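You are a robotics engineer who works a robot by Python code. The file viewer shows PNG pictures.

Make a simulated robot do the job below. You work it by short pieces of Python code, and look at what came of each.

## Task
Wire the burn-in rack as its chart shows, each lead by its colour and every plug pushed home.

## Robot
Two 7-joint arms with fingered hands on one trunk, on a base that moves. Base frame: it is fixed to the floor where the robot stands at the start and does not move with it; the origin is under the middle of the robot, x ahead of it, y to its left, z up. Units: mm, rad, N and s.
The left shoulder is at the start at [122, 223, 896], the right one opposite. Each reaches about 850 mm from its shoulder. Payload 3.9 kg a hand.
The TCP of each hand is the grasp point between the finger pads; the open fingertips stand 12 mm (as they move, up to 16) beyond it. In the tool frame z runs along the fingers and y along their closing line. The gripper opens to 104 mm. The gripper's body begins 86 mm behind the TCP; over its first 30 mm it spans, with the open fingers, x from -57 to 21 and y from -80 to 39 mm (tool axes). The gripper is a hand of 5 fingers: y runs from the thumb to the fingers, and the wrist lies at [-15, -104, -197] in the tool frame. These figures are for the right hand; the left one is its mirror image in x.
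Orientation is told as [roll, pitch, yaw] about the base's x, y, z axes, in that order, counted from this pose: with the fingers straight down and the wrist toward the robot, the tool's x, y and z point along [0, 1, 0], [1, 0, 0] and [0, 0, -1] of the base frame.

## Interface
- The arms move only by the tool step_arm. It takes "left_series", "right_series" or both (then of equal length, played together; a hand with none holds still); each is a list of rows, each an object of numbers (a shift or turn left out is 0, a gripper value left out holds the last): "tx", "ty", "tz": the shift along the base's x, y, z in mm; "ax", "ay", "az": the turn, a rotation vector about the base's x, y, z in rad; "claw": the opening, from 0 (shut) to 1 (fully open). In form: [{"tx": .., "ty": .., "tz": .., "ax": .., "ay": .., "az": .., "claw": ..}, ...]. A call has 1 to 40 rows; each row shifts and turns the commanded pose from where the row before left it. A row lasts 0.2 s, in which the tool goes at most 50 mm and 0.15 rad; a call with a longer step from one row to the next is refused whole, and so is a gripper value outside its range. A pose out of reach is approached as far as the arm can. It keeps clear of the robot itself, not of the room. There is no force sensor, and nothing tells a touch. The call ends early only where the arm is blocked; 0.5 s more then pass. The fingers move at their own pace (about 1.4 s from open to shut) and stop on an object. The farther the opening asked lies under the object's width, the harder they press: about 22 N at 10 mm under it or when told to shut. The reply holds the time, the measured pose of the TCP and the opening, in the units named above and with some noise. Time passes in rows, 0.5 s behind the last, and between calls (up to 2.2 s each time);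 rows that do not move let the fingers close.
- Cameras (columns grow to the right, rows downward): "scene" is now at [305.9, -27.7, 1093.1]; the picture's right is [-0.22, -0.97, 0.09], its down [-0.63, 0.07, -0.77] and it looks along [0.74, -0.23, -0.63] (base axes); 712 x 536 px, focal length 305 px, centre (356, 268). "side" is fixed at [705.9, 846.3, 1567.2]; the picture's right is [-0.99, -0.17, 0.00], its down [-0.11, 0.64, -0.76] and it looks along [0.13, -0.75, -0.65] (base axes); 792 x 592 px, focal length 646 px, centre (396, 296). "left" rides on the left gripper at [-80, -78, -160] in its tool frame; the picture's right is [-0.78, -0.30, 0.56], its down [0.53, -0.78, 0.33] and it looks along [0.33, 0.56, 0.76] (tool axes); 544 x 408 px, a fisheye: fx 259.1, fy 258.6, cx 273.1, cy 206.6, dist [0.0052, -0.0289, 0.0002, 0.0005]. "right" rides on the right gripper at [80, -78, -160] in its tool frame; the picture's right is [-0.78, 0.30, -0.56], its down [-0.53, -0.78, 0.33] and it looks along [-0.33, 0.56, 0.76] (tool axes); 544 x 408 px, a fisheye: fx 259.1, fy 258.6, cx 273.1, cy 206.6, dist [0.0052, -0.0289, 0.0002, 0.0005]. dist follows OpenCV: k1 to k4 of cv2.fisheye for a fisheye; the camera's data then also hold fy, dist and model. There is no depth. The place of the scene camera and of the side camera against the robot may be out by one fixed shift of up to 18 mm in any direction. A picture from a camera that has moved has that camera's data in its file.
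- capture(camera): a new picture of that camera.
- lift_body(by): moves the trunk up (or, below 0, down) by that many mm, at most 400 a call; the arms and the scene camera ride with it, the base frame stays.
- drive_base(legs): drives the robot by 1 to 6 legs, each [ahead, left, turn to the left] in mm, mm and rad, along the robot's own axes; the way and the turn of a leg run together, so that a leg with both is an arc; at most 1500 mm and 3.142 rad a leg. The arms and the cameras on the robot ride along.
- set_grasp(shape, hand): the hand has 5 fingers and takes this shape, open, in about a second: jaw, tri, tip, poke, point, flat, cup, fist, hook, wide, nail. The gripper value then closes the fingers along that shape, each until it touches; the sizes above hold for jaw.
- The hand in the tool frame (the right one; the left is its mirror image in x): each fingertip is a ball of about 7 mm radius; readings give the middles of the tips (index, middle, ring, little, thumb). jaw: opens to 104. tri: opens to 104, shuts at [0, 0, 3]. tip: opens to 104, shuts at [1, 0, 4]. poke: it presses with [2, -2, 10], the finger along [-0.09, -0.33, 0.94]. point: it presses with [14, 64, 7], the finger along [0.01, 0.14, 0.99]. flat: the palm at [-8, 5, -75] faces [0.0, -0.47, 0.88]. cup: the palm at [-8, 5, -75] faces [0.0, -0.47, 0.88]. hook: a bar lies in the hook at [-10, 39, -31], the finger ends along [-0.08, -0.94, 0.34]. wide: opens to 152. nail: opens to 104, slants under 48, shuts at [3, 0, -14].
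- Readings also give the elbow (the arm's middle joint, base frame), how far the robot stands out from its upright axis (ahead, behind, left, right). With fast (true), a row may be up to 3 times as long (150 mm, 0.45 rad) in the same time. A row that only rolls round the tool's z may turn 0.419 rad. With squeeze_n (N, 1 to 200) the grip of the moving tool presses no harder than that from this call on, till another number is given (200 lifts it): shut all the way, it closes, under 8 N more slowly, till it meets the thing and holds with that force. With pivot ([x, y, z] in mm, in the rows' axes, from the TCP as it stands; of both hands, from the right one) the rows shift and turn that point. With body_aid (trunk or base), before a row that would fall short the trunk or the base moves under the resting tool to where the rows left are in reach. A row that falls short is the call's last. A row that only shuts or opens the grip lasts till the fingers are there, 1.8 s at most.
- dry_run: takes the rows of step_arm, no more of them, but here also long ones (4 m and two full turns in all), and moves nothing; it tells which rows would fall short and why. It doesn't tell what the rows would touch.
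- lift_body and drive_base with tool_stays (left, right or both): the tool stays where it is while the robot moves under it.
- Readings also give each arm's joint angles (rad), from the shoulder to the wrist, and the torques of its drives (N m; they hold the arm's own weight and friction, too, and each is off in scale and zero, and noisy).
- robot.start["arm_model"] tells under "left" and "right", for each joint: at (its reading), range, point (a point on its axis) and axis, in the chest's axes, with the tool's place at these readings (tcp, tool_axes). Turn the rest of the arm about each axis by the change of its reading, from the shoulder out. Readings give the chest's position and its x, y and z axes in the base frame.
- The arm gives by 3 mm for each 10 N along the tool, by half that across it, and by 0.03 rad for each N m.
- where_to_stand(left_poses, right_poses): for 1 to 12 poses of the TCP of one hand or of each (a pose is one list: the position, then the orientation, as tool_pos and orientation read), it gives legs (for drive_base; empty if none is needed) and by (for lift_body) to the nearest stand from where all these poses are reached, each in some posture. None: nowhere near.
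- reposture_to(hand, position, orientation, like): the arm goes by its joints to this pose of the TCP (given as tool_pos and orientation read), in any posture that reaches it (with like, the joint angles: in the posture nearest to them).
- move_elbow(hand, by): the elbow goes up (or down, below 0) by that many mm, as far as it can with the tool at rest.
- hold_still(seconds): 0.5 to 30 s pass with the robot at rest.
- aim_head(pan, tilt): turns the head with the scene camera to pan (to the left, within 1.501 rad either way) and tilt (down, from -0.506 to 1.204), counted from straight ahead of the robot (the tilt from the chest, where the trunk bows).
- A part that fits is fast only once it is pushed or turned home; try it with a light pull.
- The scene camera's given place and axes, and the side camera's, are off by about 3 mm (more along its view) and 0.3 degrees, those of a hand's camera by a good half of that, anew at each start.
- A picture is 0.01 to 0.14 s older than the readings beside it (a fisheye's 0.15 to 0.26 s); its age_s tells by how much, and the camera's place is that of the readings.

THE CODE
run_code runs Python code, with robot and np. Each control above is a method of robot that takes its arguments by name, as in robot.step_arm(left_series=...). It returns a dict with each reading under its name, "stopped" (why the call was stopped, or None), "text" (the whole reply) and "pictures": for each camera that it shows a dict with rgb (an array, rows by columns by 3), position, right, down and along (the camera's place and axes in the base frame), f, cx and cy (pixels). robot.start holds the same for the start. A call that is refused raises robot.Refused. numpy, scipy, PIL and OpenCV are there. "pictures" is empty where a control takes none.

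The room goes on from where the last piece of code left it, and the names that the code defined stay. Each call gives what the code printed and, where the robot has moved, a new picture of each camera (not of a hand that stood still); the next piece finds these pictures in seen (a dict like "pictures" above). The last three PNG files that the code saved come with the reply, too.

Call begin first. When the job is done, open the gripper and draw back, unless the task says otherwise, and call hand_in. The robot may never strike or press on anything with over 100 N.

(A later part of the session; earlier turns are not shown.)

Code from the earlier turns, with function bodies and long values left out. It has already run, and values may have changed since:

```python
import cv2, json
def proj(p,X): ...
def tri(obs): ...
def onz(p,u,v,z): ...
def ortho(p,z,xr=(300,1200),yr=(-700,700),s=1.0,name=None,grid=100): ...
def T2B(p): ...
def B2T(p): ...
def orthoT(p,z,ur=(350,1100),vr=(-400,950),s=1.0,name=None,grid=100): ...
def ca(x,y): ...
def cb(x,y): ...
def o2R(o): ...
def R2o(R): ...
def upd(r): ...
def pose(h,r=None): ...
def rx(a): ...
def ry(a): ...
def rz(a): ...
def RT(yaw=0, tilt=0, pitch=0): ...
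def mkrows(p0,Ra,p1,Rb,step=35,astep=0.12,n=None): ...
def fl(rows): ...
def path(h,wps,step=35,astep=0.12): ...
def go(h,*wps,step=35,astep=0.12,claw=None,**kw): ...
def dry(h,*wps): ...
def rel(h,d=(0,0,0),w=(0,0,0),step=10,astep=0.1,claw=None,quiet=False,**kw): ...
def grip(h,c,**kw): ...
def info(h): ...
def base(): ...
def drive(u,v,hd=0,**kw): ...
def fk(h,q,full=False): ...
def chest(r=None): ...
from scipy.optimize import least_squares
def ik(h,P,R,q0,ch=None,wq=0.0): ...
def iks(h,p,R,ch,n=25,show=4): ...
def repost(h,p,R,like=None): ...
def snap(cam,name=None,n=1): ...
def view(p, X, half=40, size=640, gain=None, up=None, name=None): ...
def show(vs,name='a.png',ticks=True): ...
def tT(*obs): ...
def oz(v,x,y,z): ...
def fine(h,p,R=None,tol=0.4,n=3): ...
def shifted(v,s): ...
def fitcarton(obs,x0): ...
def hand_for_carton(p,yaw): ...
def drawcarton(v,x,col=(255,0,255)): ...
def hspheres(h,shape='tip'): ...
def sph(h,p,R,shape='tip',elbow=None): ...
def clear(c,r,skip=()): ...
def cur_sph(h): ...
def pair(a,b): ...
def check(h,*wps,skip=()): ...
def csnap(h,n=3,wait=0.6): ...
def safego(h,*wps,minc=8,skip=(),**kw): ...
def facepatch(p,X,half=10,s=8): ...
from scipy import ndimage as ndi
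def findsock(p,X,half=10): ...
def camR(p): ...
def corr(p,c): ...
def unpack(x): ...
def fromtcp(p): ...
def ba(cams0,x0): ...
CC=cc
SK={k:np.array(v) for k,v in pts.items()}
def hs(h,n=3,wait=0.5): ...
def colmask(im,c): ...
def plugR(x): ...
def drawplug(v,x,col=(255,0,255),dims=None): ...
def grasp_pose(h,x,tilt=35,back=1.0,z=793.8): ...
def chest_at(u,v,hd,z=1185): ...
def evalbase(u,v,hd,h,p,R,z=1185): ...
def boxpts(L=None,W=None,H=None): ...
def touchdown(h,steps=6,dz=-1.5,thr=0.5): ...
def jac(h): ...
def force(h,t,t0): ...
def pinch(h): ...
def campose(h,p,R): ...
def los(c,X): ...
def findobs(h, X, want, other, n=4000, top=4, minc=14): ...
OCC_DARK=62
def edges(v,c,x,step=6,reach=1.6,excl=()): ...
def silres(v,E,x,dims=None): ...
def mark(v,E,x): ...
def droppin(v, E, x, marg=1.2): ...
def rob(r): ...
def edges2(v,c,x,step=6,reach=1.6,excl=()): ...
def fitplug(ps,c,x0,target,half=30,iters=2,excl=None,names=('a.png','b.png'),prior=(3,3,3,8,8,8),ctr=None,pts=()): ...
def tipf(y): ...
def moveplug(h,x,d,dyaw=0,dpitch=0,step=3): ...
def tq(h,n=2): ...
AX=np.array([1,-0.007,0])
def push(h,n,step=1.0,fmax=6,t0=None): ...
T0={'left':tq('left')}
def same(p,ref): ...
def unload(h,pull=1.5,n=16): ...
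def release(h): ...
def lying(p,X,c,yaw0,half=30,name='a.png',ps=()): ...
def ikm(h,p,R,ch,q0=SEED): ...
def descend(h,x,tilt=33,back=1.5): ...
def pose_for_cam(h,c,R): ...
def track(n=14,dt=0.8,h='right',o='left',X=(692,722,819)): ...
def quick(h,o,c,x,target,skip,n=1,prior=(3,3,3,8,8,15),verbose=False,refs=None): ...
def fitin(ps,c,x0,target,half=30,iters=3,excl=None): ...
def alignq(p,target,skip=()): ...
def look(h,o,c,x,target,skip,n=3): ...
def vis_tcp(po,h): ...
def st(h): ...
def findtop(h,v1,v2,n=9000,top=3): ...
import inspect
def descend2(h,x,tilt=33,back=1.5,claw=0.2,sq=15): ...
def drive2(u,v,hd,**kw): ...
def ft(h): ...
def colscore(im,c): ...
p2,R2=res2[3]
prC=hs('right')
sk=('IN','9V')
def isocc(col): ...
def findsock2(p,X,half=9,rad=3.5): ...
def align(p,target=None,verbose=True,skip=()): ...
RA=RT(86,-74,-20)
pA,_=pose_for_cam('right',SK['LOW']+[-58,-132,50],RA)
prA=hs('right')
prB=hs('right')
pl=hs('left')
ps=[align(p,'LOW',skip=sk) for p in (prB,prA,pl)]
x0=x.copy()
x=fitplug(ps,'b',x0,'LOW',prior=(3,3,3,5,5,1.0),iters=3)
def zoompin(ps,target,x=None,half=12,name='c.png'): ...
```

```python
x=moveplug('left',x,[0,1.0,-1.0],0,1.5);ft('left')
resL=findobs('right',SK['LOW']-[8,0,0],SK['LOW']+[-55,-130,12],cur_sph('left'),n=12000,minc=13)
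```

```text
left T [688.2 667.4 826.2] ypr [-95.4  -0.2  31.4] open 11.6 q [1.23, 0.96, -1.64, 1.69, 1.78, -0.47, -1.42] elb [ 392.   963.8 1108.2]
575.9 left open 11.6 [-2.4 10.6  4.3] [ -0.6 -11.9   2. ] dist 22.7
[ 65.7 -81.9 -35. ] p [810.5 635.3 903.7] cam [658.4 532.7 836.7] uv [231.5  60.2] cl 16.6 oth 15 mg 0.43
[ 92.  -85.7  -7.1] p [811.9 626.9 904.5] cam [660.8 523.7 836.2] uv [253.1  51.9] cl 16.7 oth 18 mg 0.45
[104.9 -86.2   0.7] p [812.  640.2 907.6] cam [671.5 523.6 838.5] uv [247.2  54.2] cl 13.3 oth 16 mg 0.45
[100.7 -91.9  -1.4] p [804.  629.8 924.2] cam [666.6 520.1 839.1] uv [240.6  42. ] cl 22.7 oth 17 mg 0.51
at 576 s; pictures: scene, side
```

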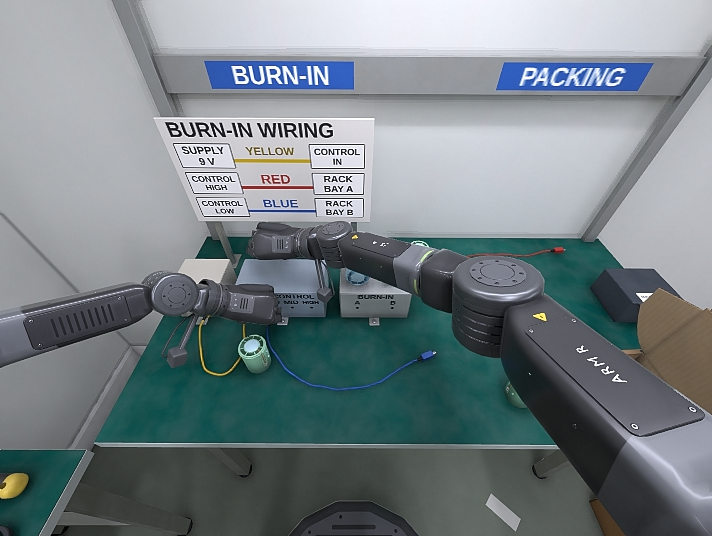

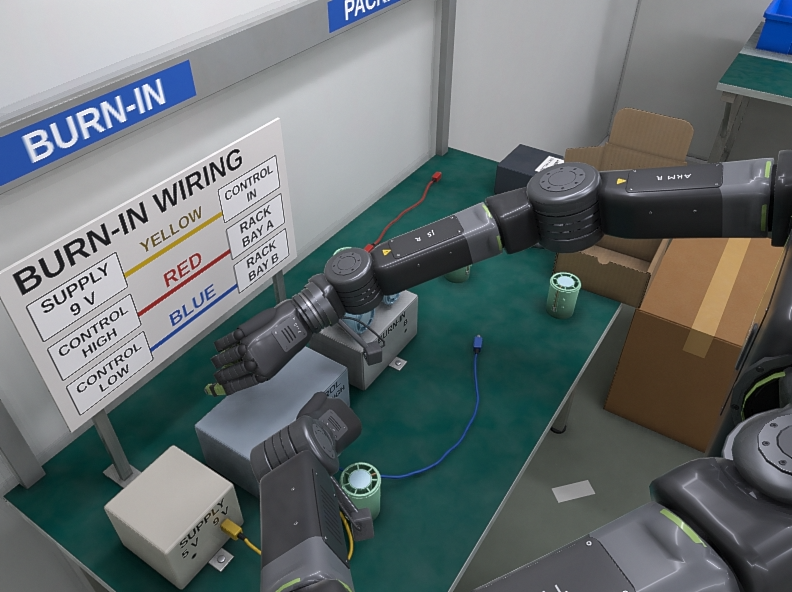

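```python
pL,RL=resL[3]
prB=hs('right')
W=[(p2+[0,-15,25],R2),(pL+[0,0,25],RL),(pL,RL)];check('right',*W)
go('right',*W,step=15,astep=0.08);prL=hs('right');ft('left');pl=hs('left')
ps=[align(p,'LOW',skip=sk) for p in (prB,prL,pl)]
x=fitplug(ps[:2],'b',x,'LOW',prior=(3,3,3,5,5,2.0),iters=3)
ws=zoompin(ps[:2],'LOW')
```

```text
-> [825.8 675.3 935.8] clear (25.5, 'rackfans', 4) other 62 ikerr 0.000 mg 0.34 elb [ 522.2  289.  1109.6]
 -> [804.  629.8 949.2] clear (28.7, 'rack', 4) other 32 ikerr 0.000 mg 0.47 elb [450.3 244.5 967.4]
 -> [804.  629.8 924.2] clear (22.7, 'rackfans', 2) other 17 ikerr 0.000 mg 0.44 elb [425.7 265.2 941.5]
right T [804.2 628.6 924.8] ypr [102.1  -0.1 -91.9] open 33.4 q [0.74, 0.05, -0.99, 1.2, -0.94, -0.01, -0.04] elb [427.5 261.5 943.7]
580.2 left open 12.5 [-2.4 10.6  4.3] [ -0.6 -11.9   2. ] dist 22.7
align [('LOW', [-0.6, 0.1], 0.92), ('MID', [-0.1, 0.6], 0.95)] shift [ 0.7  1.1 -0.7] res 1.9
align [('MID', [0.5, 0.5], 0.99), ('HIGH', [0.2, 0.3], 0.99)] shift [-0.5 -0.3  0.4] res 0.9
no sockets
plug [693.  667.  819.5  -4.3  -1.4   0.1] n [40, 27] med res 0.17
tip - socket [-4.09, -2.87, 0.85] sd [0.15, 0.75, 0.49] ang sd [2.2 1.1 1.9]
at 581 s; pictures: scene, right, side, a.png, c.png
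```

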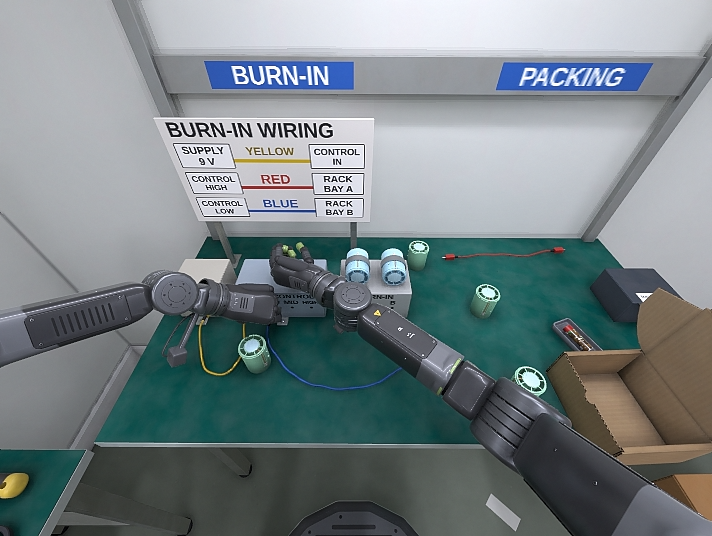

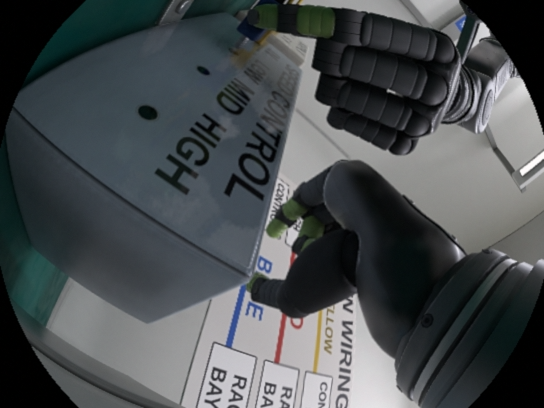

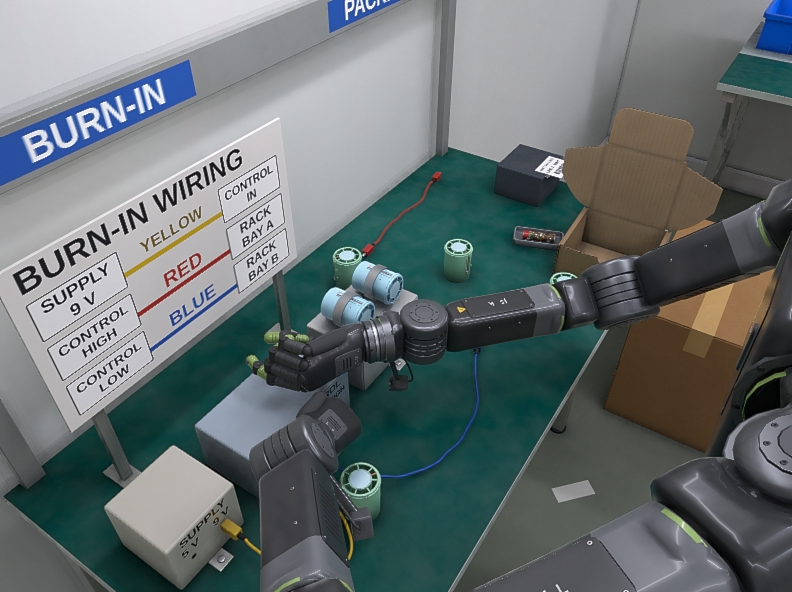

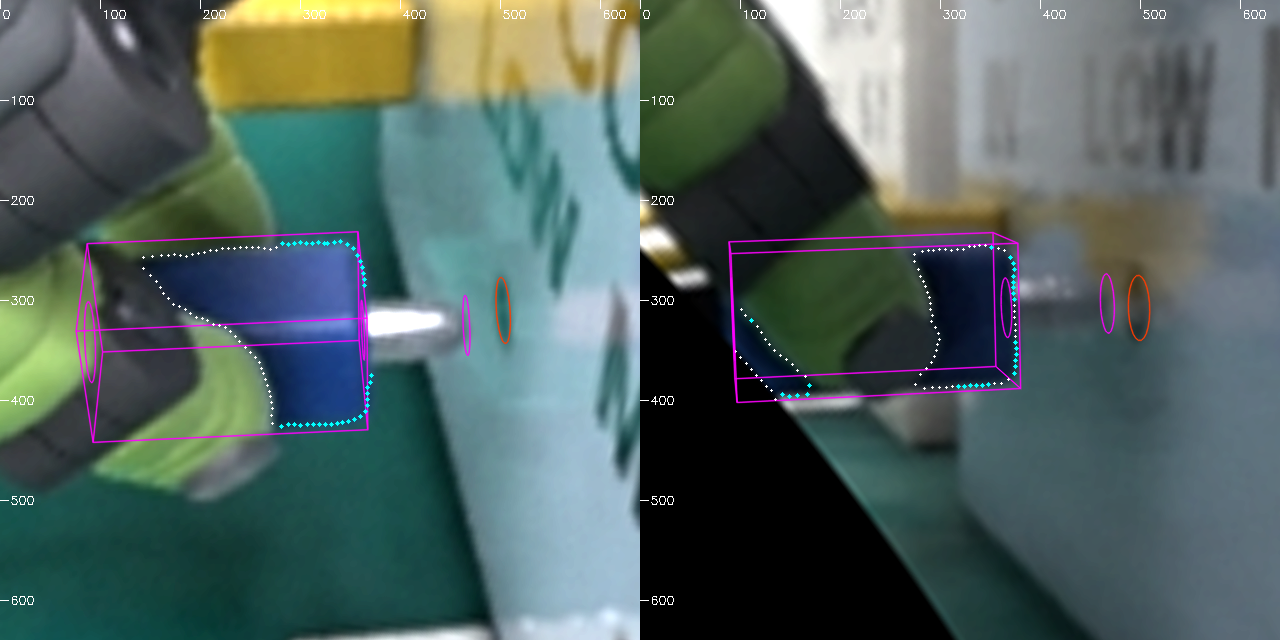

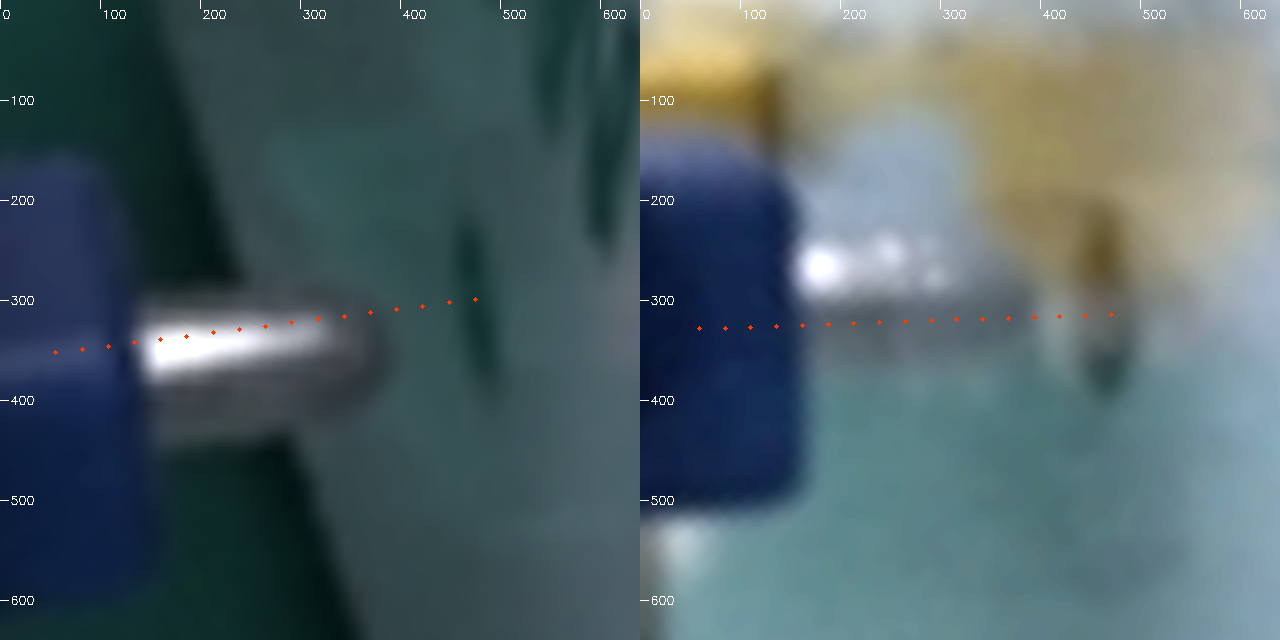

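```python
x=moveplug('left',x,[1.0,2.6,-0.5],3.0,0.5);ft('left')
prL=hs('right')
W=[(pL+[0,0,25],RL),(p2+[0,-15,25],R2),(p2,R2)]
go('right',*W,step=15,astep=0.08);prB=hs('right');ft('left');info('left')
ps=[align(p,'LOW',skip=sk) for p in (prB,prL)]
x=fitplug(ps[:2],'b',x,'LOW',prior=(3,3,3,5,5,2.0),iters=3)
ws=zoompin(ps[:2],'LOW')
```

```text
left T [690.9 669.1 825.9] ypr [-92.6  -0.3  30.7] open 12.5 q [1.25, 0.96, -1.66, 1.7, 1.72, -0.45, -1.31] elb [ 390.6  963.8 1110.9]
581.5 left open 12.5 [-2.4 10.6  4.3] [ -0.6 -11.9   2. ] dist 22.7
right T [825.4 692.3 910.5] ypr [110.2 -15.1 -55.5] open 33.4 q [1.31, -0.09, -1.68, 0.7, -0.19, 0.32, 0.56] elb [ 511.4  309.2 1089.3]
585.5 left open 12.5 [-2.4 10.6  4.3] [ -0.6 -11.9   2. ] dist 22.7
left T [691.2 669.2 826. ] ypr [-92.7  -0.5  30.8] open 12.5 q [1.25, 0.96, -1.66, 1.7, 1.72, -0.45, -1.31] elb [ 393.8  963.9 1112.9]
align [('LOW', [-0.4, -1.2], 0.88), ('MID', [0.0, -0.4], 0.96)] shift [ 0.5  0.9 -2.1] res 1.5
align [('MID', [0.6, 0.6], 0.99), ('HIGH', [0.4, 0.4], 0.99)] shift [-0.6 -0.1  0.5] res 0.7
plug [694.5 668.6 819.2  -2.7  -1.5  -1.7] n [38, 33] med res 0.18
tip - socket [-2.58, -0.62, 0.64] sd [0.18, 0.71, 0.4] ang sd [2.1 0.9 1.9]
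at 586 s; pictures: scene, right, side, a.png, c.png
```

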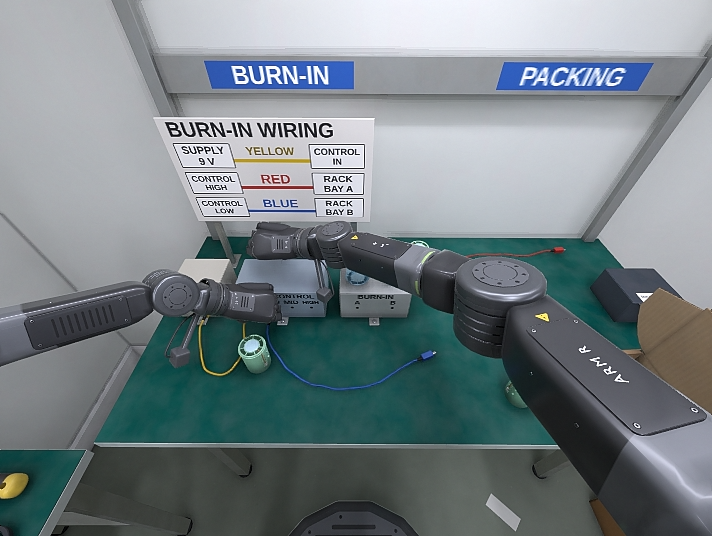

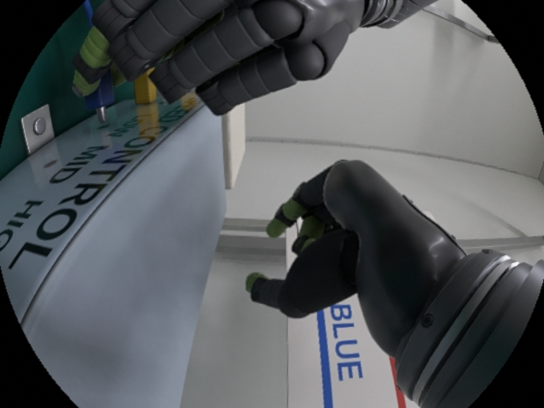

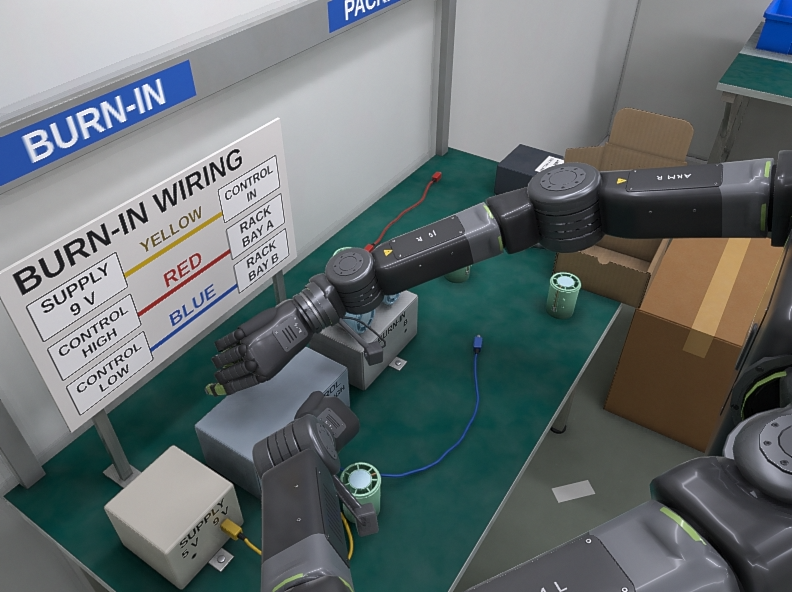

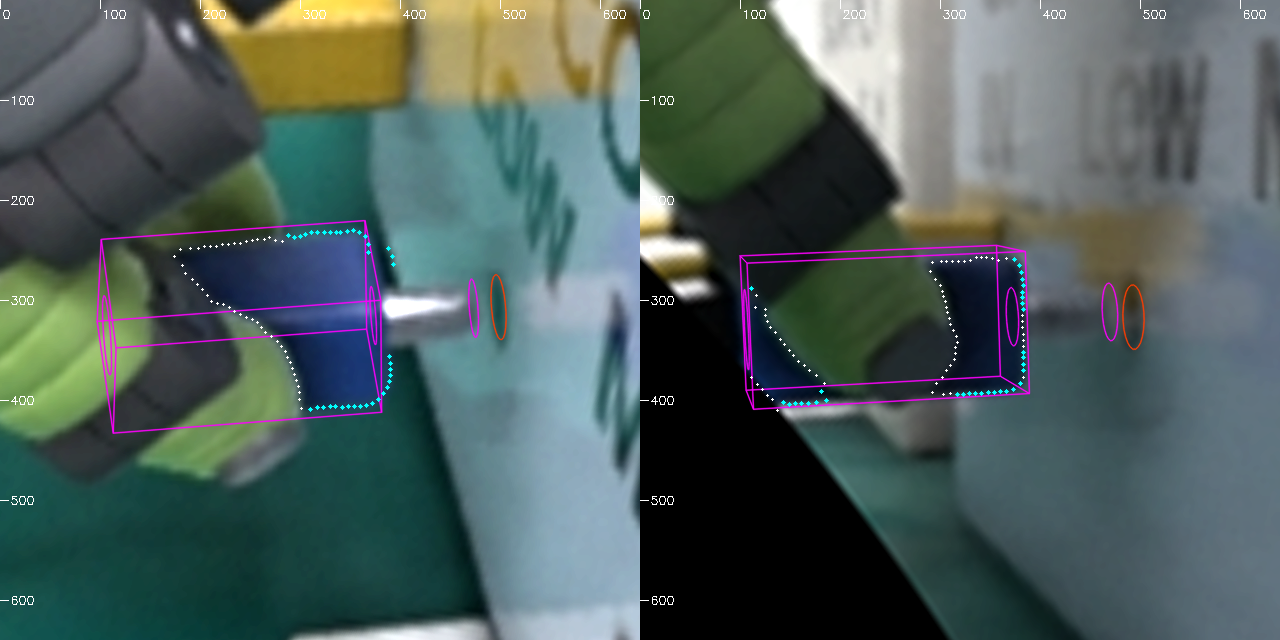

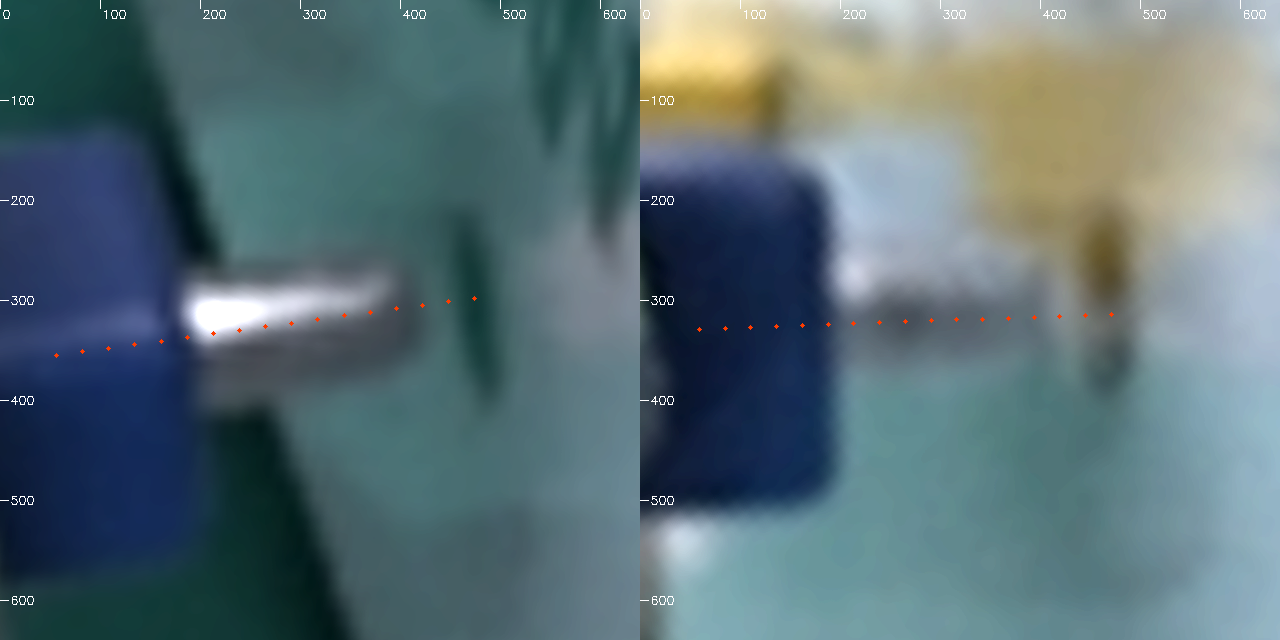

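```python
T0['left']=tq('left')
F=push('left',9,1.0,8)
prB=hs('right');ws=zoompin([align(prB,'MID',skip=sk+('LOW',))],'LOW',half=25)
```

```text
[692.  669.6 825.9] F [0.  0.2 0.4] [-2.4, 10.6, 4.3] [-0.6, -11.9, 2.0] 12.5
[692.  669.6 825.9] F [-0.3  0.2  0.3] [-2.4, 10.6, 4.3] [-0.6, -11.9, 2.0] 12.5
[692.6 670.3 827.3] F [-0.2 -0.9  0. ] [-0.8, 11.2, 3.9] [-0.6, -11.9, 2.0] 12.5
[693.2 670.1 827.7] F [-0.6 -1.4 -0.5] [-0.8, 11.2, 3.9] [-2.1, -11.6, 2.5] 12.5
[695.1 669.  826.8] F [-1.9 -0.8  0.4] [-0.8, 11.2, 3.9] [-2.1, -11.6, 2.5] 12.5
[695.7 669.1 826.7] F [-2.9 -0.8  0.4] [-0.8, 11.2, 3.9] [-2.1, -11.6, 2.5] 11.3
[695.2 669.2 826.5] F [-4.1 -0.8 -0.8] [-3.1, 6.6, 3.1] [-0.6, -11.4, 1.6] 9.0
[696.2 670.1 826.4] F [-3.1  0.4  0. ] [-4.8, 8.1, 2.6] [-1.4, -11.6, 2.3] 8.6
[698.3 668.8 825.8] F [-3.4 -0.9 -0.4] [-4.9, 8.9, 3.6] [-2.6, -9.7, 1.9] 8.2
align [('MID', [-0.1, -0.3], 0.96)] shift [-0.  -0.2 -0.2] res 0.0
at 593 s; pictures: scene, left, side, c.png
```

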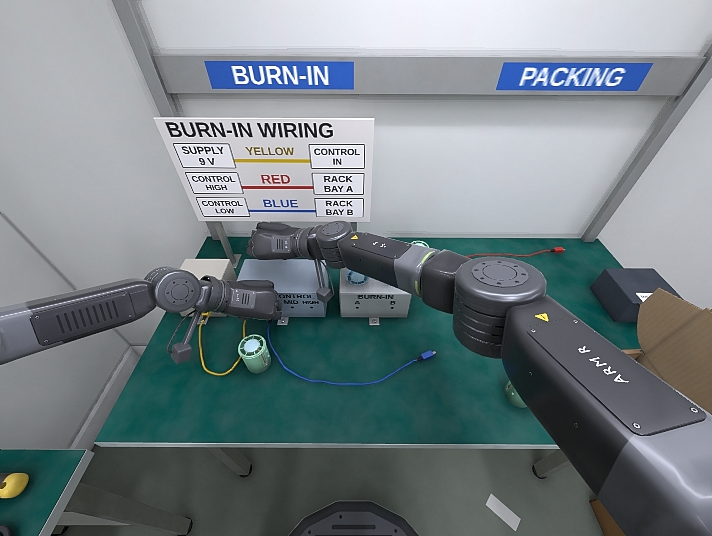

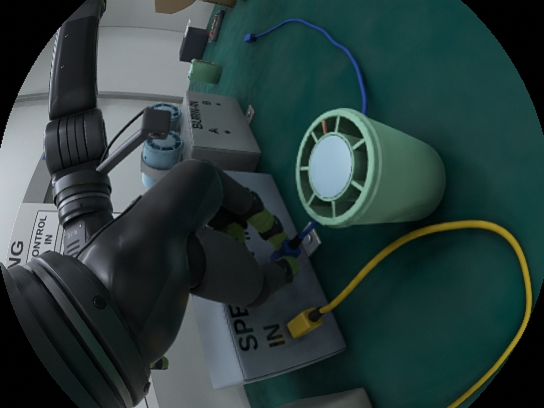

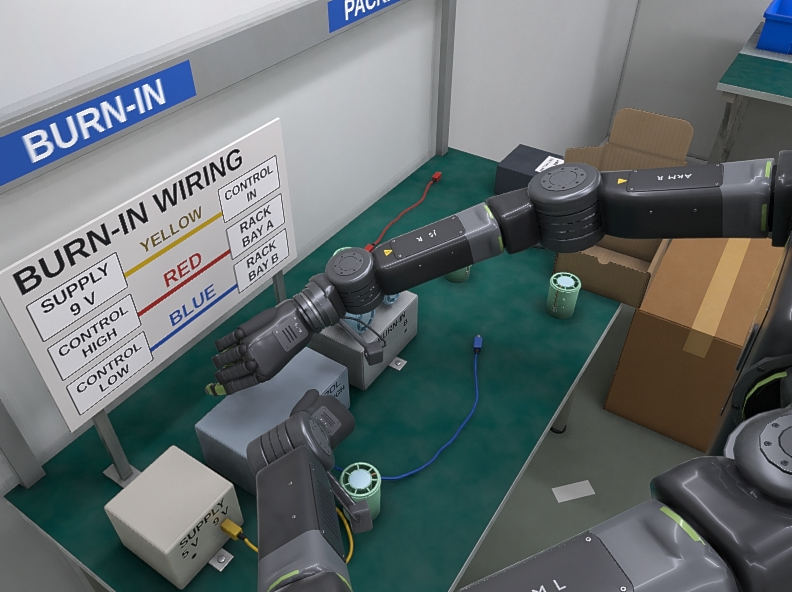

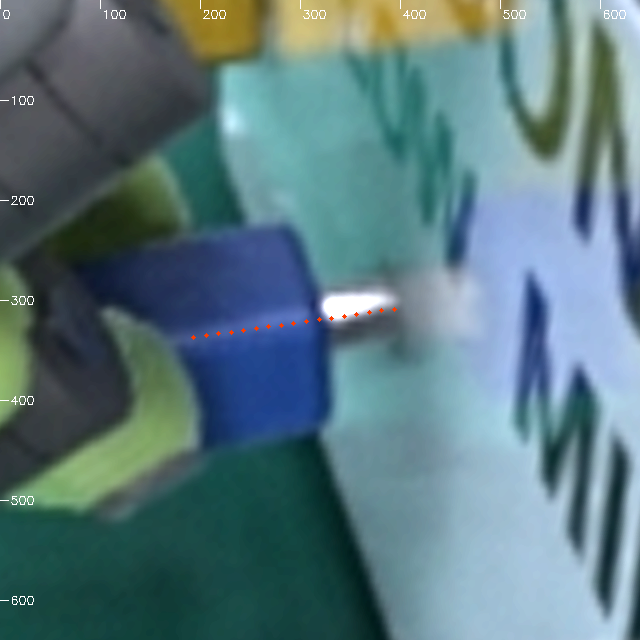

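```python
pl=hs('left');ft('left');st('left')
show([view(prB,SK['LOW']-[22,0,0],35),view(pl,SK['LOW']-[22,0,0],30)],'a.png')
```

```text
593.1 left open 8.9 [-1.7  9.2  2.9] [-4.2 -9.1  2.1] dist 18.5
593.1 8.9 [-1.7, 9.2, 2.9] [-4.2, -9.1, 2.1] F [-2.  -3.4 -0.6]
at 593 s; pictures: scene, side, a.png
```

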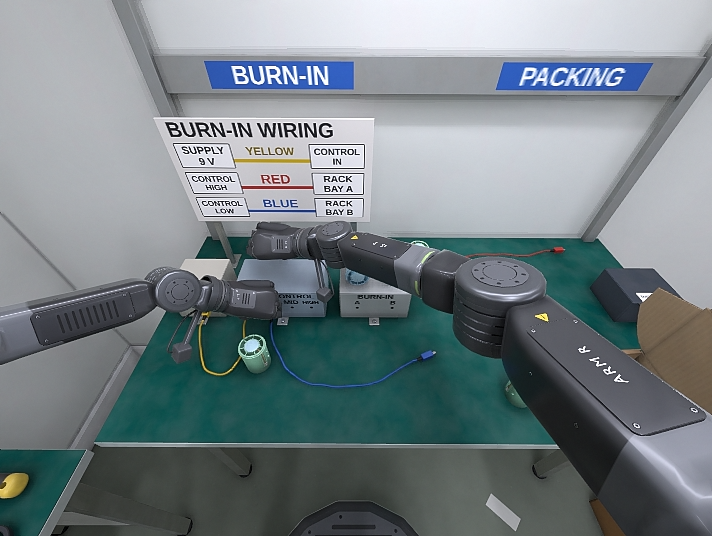

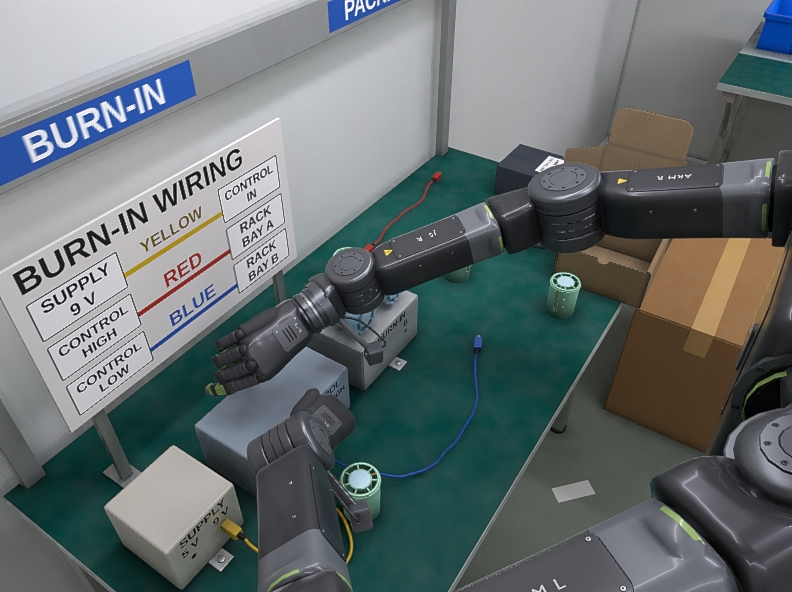

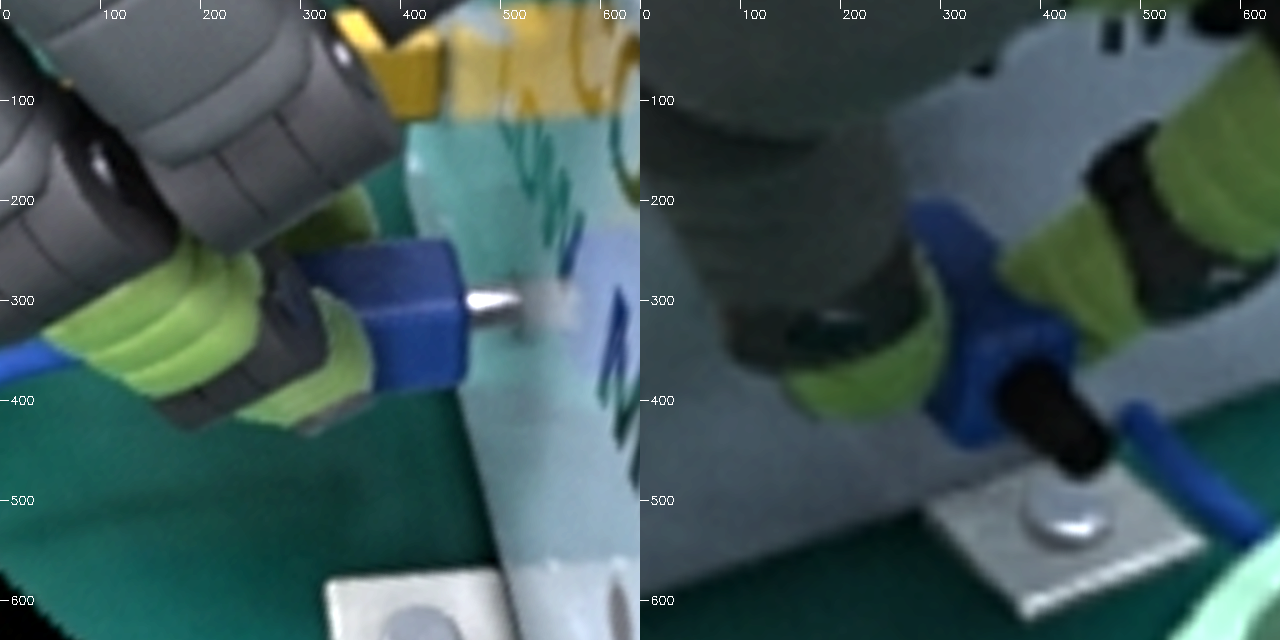

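```python
vs=[];ws=[]
for i in range(3):
    pl=hs('left',n=1);pr=corr(snap('right'),CC['right']);st('left')
    vs.append(view(pl,SK['LOW']-[28,0,0],35,size=500));ws.append(view(pr,SK['LOW']-[28,0,0],40,size=500))
show(vs,'a.png');show(ws,'b.png')
```

```text
593.6 9.0 [-1.7, 9.1, 3.7] [-5.5, -9.0, 2.0] F [-1.5 -2.9 -0.6]
594.1 9.0 [-1.7, 9.5, 3.6] [-3.8, -9.4, 1.7] F [-2.8 -2.8 -0.3]
594.7 8.3 [-1.7, 9.5, 3.6] [-3.8, -9.4, 1.7] F [-2.  -3.  -0.9]
at 595 s; pictures: scene, side, a.png, b.png
```

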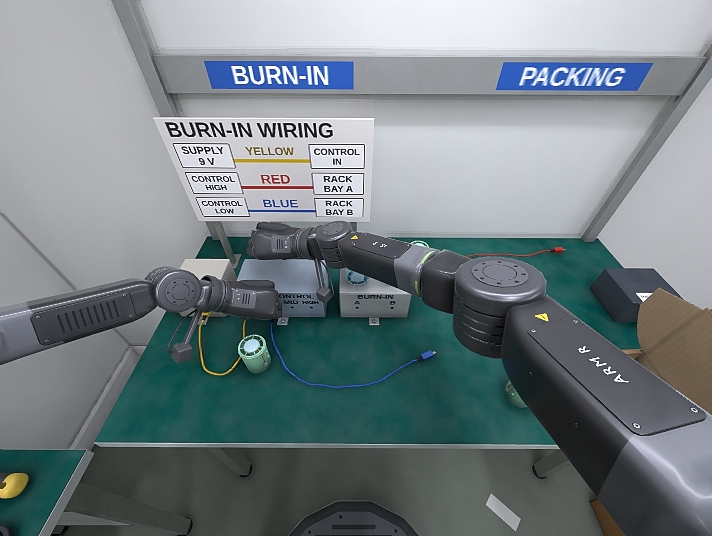

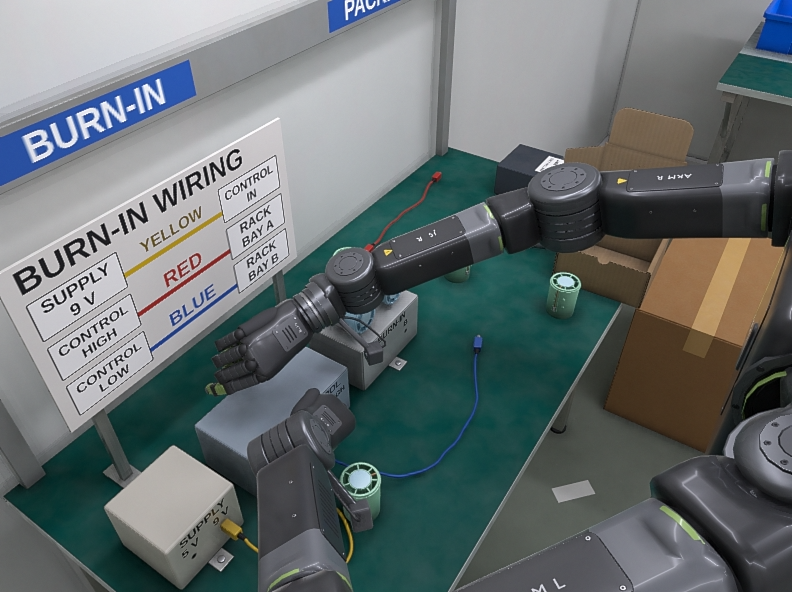

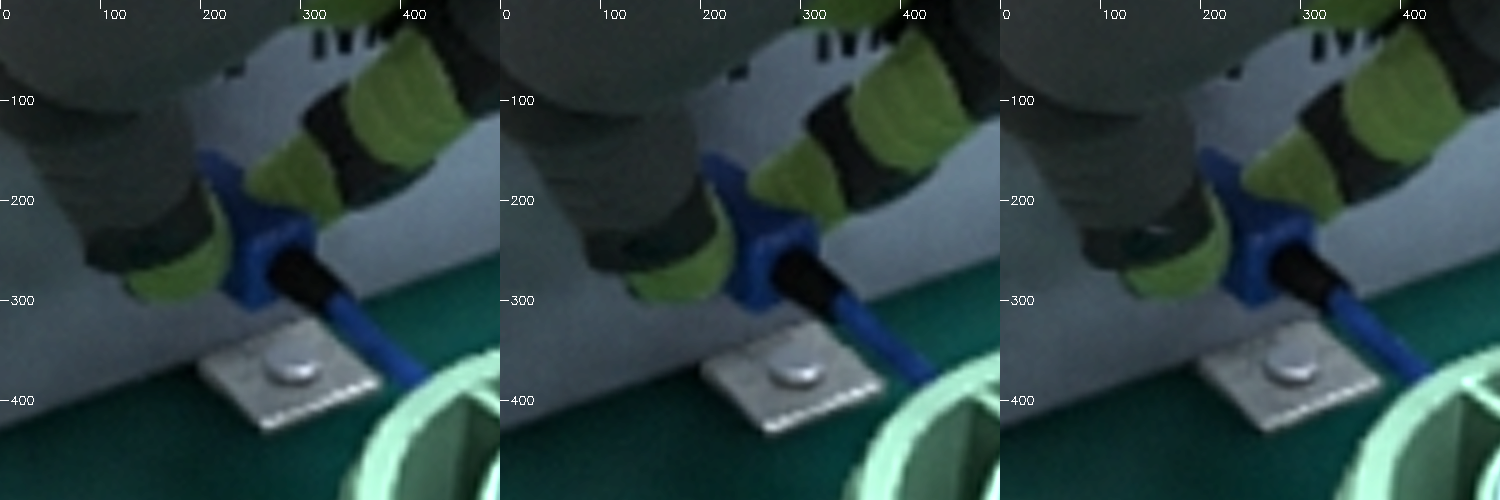

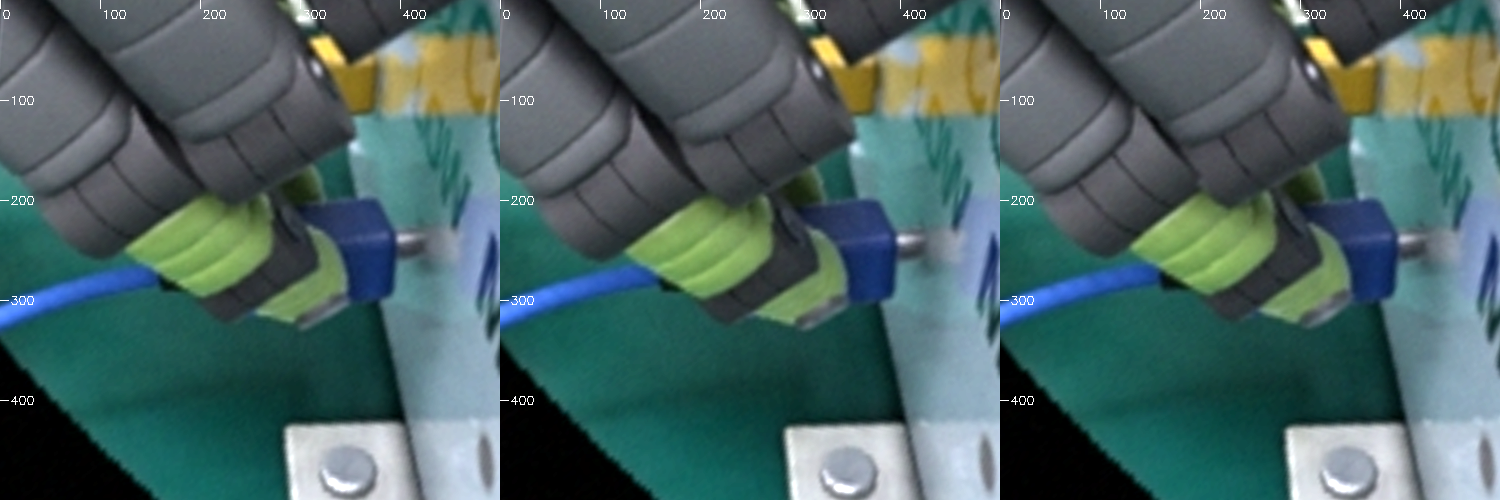

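```python
rel('left',(0,-1.0,-0.8),quiet=True);st('left')
F=push('left',4,1.0,9)
prB=hs('right',n=1);pl=corr(snap('left'),CC['left']);st('left')
pa=align(prB,'MID',skip=sk+('LOW',))
x=fitin([pa],'b',np.r_[702,668.2,819.2,0,0,0],'LOW')
show([view(prB,SK['LOW']-[22,0,0],35),view(pl,SK['LOW']-[22,0,0],30)],'b.png')
```

```text
595.2 8.4 [-0.9, 9.5, 4.2] [-3.3, -9.4, 2.5] F [-4.  -1.1  1.5]
[697.4 667.2 825.9] F [-4.2 -1.7 -0.2] [-0.9, 8.9, 2.2] [-3.3, -9.4, 2.5] 8.4
[699.2 668.8 824.4] F [-5.5 -1.4  0.1] [-0.9, 8.9, 2.2] [-2.3, -10.5, 1.7] 10.0
[699.7 668.5 824.4] F [-7.7 -1.1  0.7] [-1.4, 9.3, 2.6] [-2.3, -10.5, 1.7] 10.1
[699.7 668.5 824.3] F [-8.8 -1.   0.8] [-0.5, 8.9, 3.0] [-2.3, -9.1, 1.3] 9.8
597.6 9.8 [-0.5, 8.9, 3.0] [-3.1, -10.1, 2.2] F [-9.  -0.9  0.7]
align [('MID', [-0.5, 0.0], 0.95)] shift [ 0.4 -0.2  0. ] res 0.0
plug [700.9 665.4 818.4   8.8  -2.3  -5.4] depth 3.58 centre off [-2.8 -0.8] n [39]
at 598 s; pictures: scene, side, a.png, b.png
```

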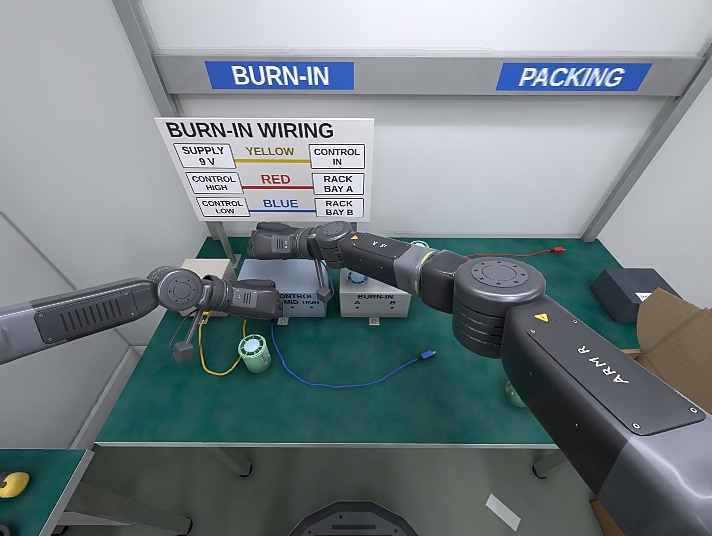

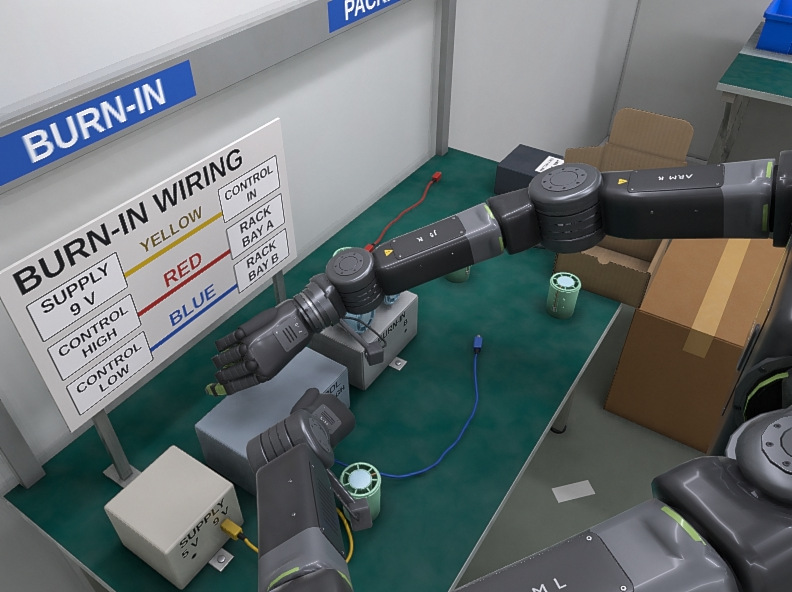

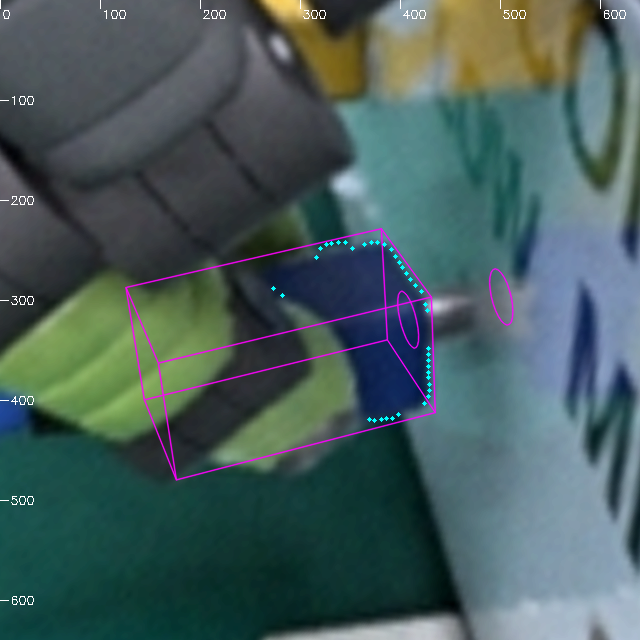

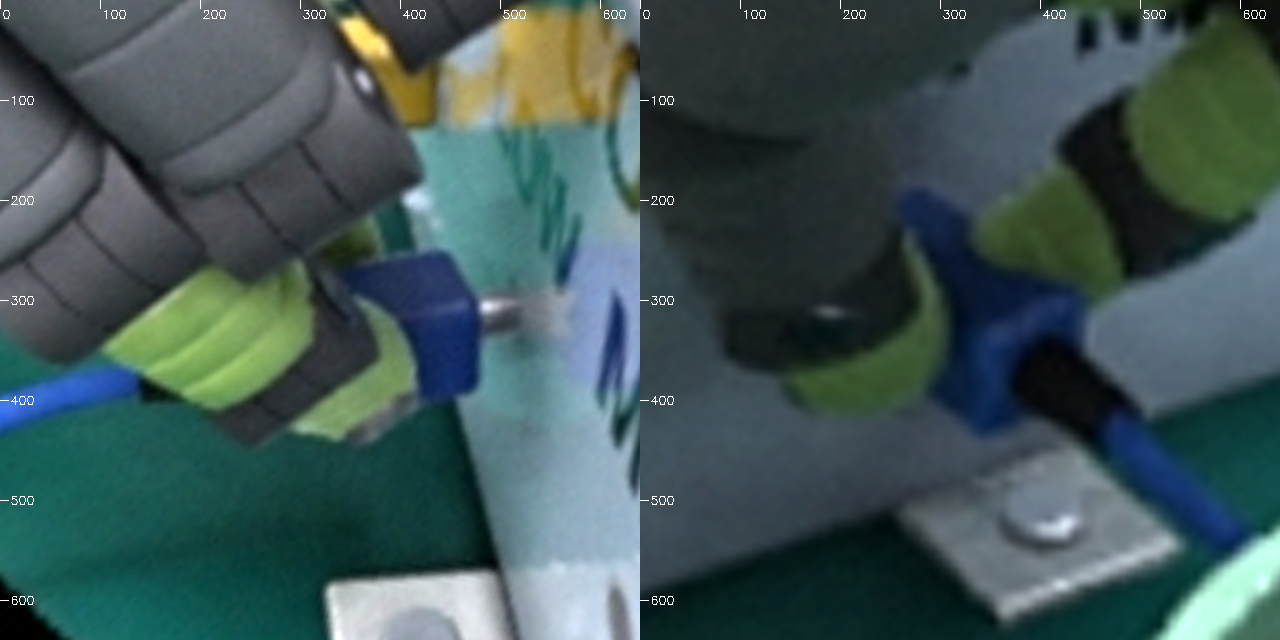

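```python
unload('left',pull=-1.6,n=8)
upd(robot.step_arm(left_series=[{'claw':c} for c in [0.1,0.15,0.2,0.2]]));ft('left')
prB=hs('right');pl=corr(snap('left',n=3),CC['left']);st('left');info('left')
pa=align(prB,'MID',skip=sk+('LOW',))
x=fitin([pa,pl],'b',np.r_[702,668.2,819.2,0,0,0],'LOW')
```

```text
[699.3 668.6 824.3] F [-8.3 -0.4  0.9]
[699.3 668.7 824.2] F [-8.2 -0.3  1. ]
[698.9 669.  824.3] F [-6.7 -0.1  0.8]
[698.8 669.2 824.2] F [-6.3 -0.4  0.5]
[697.1 668.6 825.2] F [-3.6 -0.2 -0.7]
[696.9 668.8 825.2] F [-2.9  0.1 -0. ]
[695.5 668.1 824.8] F [-0.4  0.9  0. ]
602.9 left open 23.2 [-0.1 17.9  4.3] [ -0.1 -18.1   1.7] dist 36.1
603.4 23.4 [-0.1, 17.9, 4.3] [-0.1, -18.1, 1.7] F [ 0.3 -0.3 -0.4]
left T [695.3 667.7 824.8] ypr [-92.7  -0.3  30.7] open 23.4 q [1.24, 0.95, -1.65, 1.67, 1.73, -0.46, -1.33] elb [ 396.9  961.3 1109.2]
align [('MID', [-1.3, 0.3], 0.97)] shift [ 1.2 -0.4  0.2] res 0.1
plug [701.  668.3 818.1  -0.3  -3.1  -0.6] depth 3.89 centre off [ 0.1 -1. ] n [38, 20]
at 603 s; pictures: scene, left, side, a.png
```

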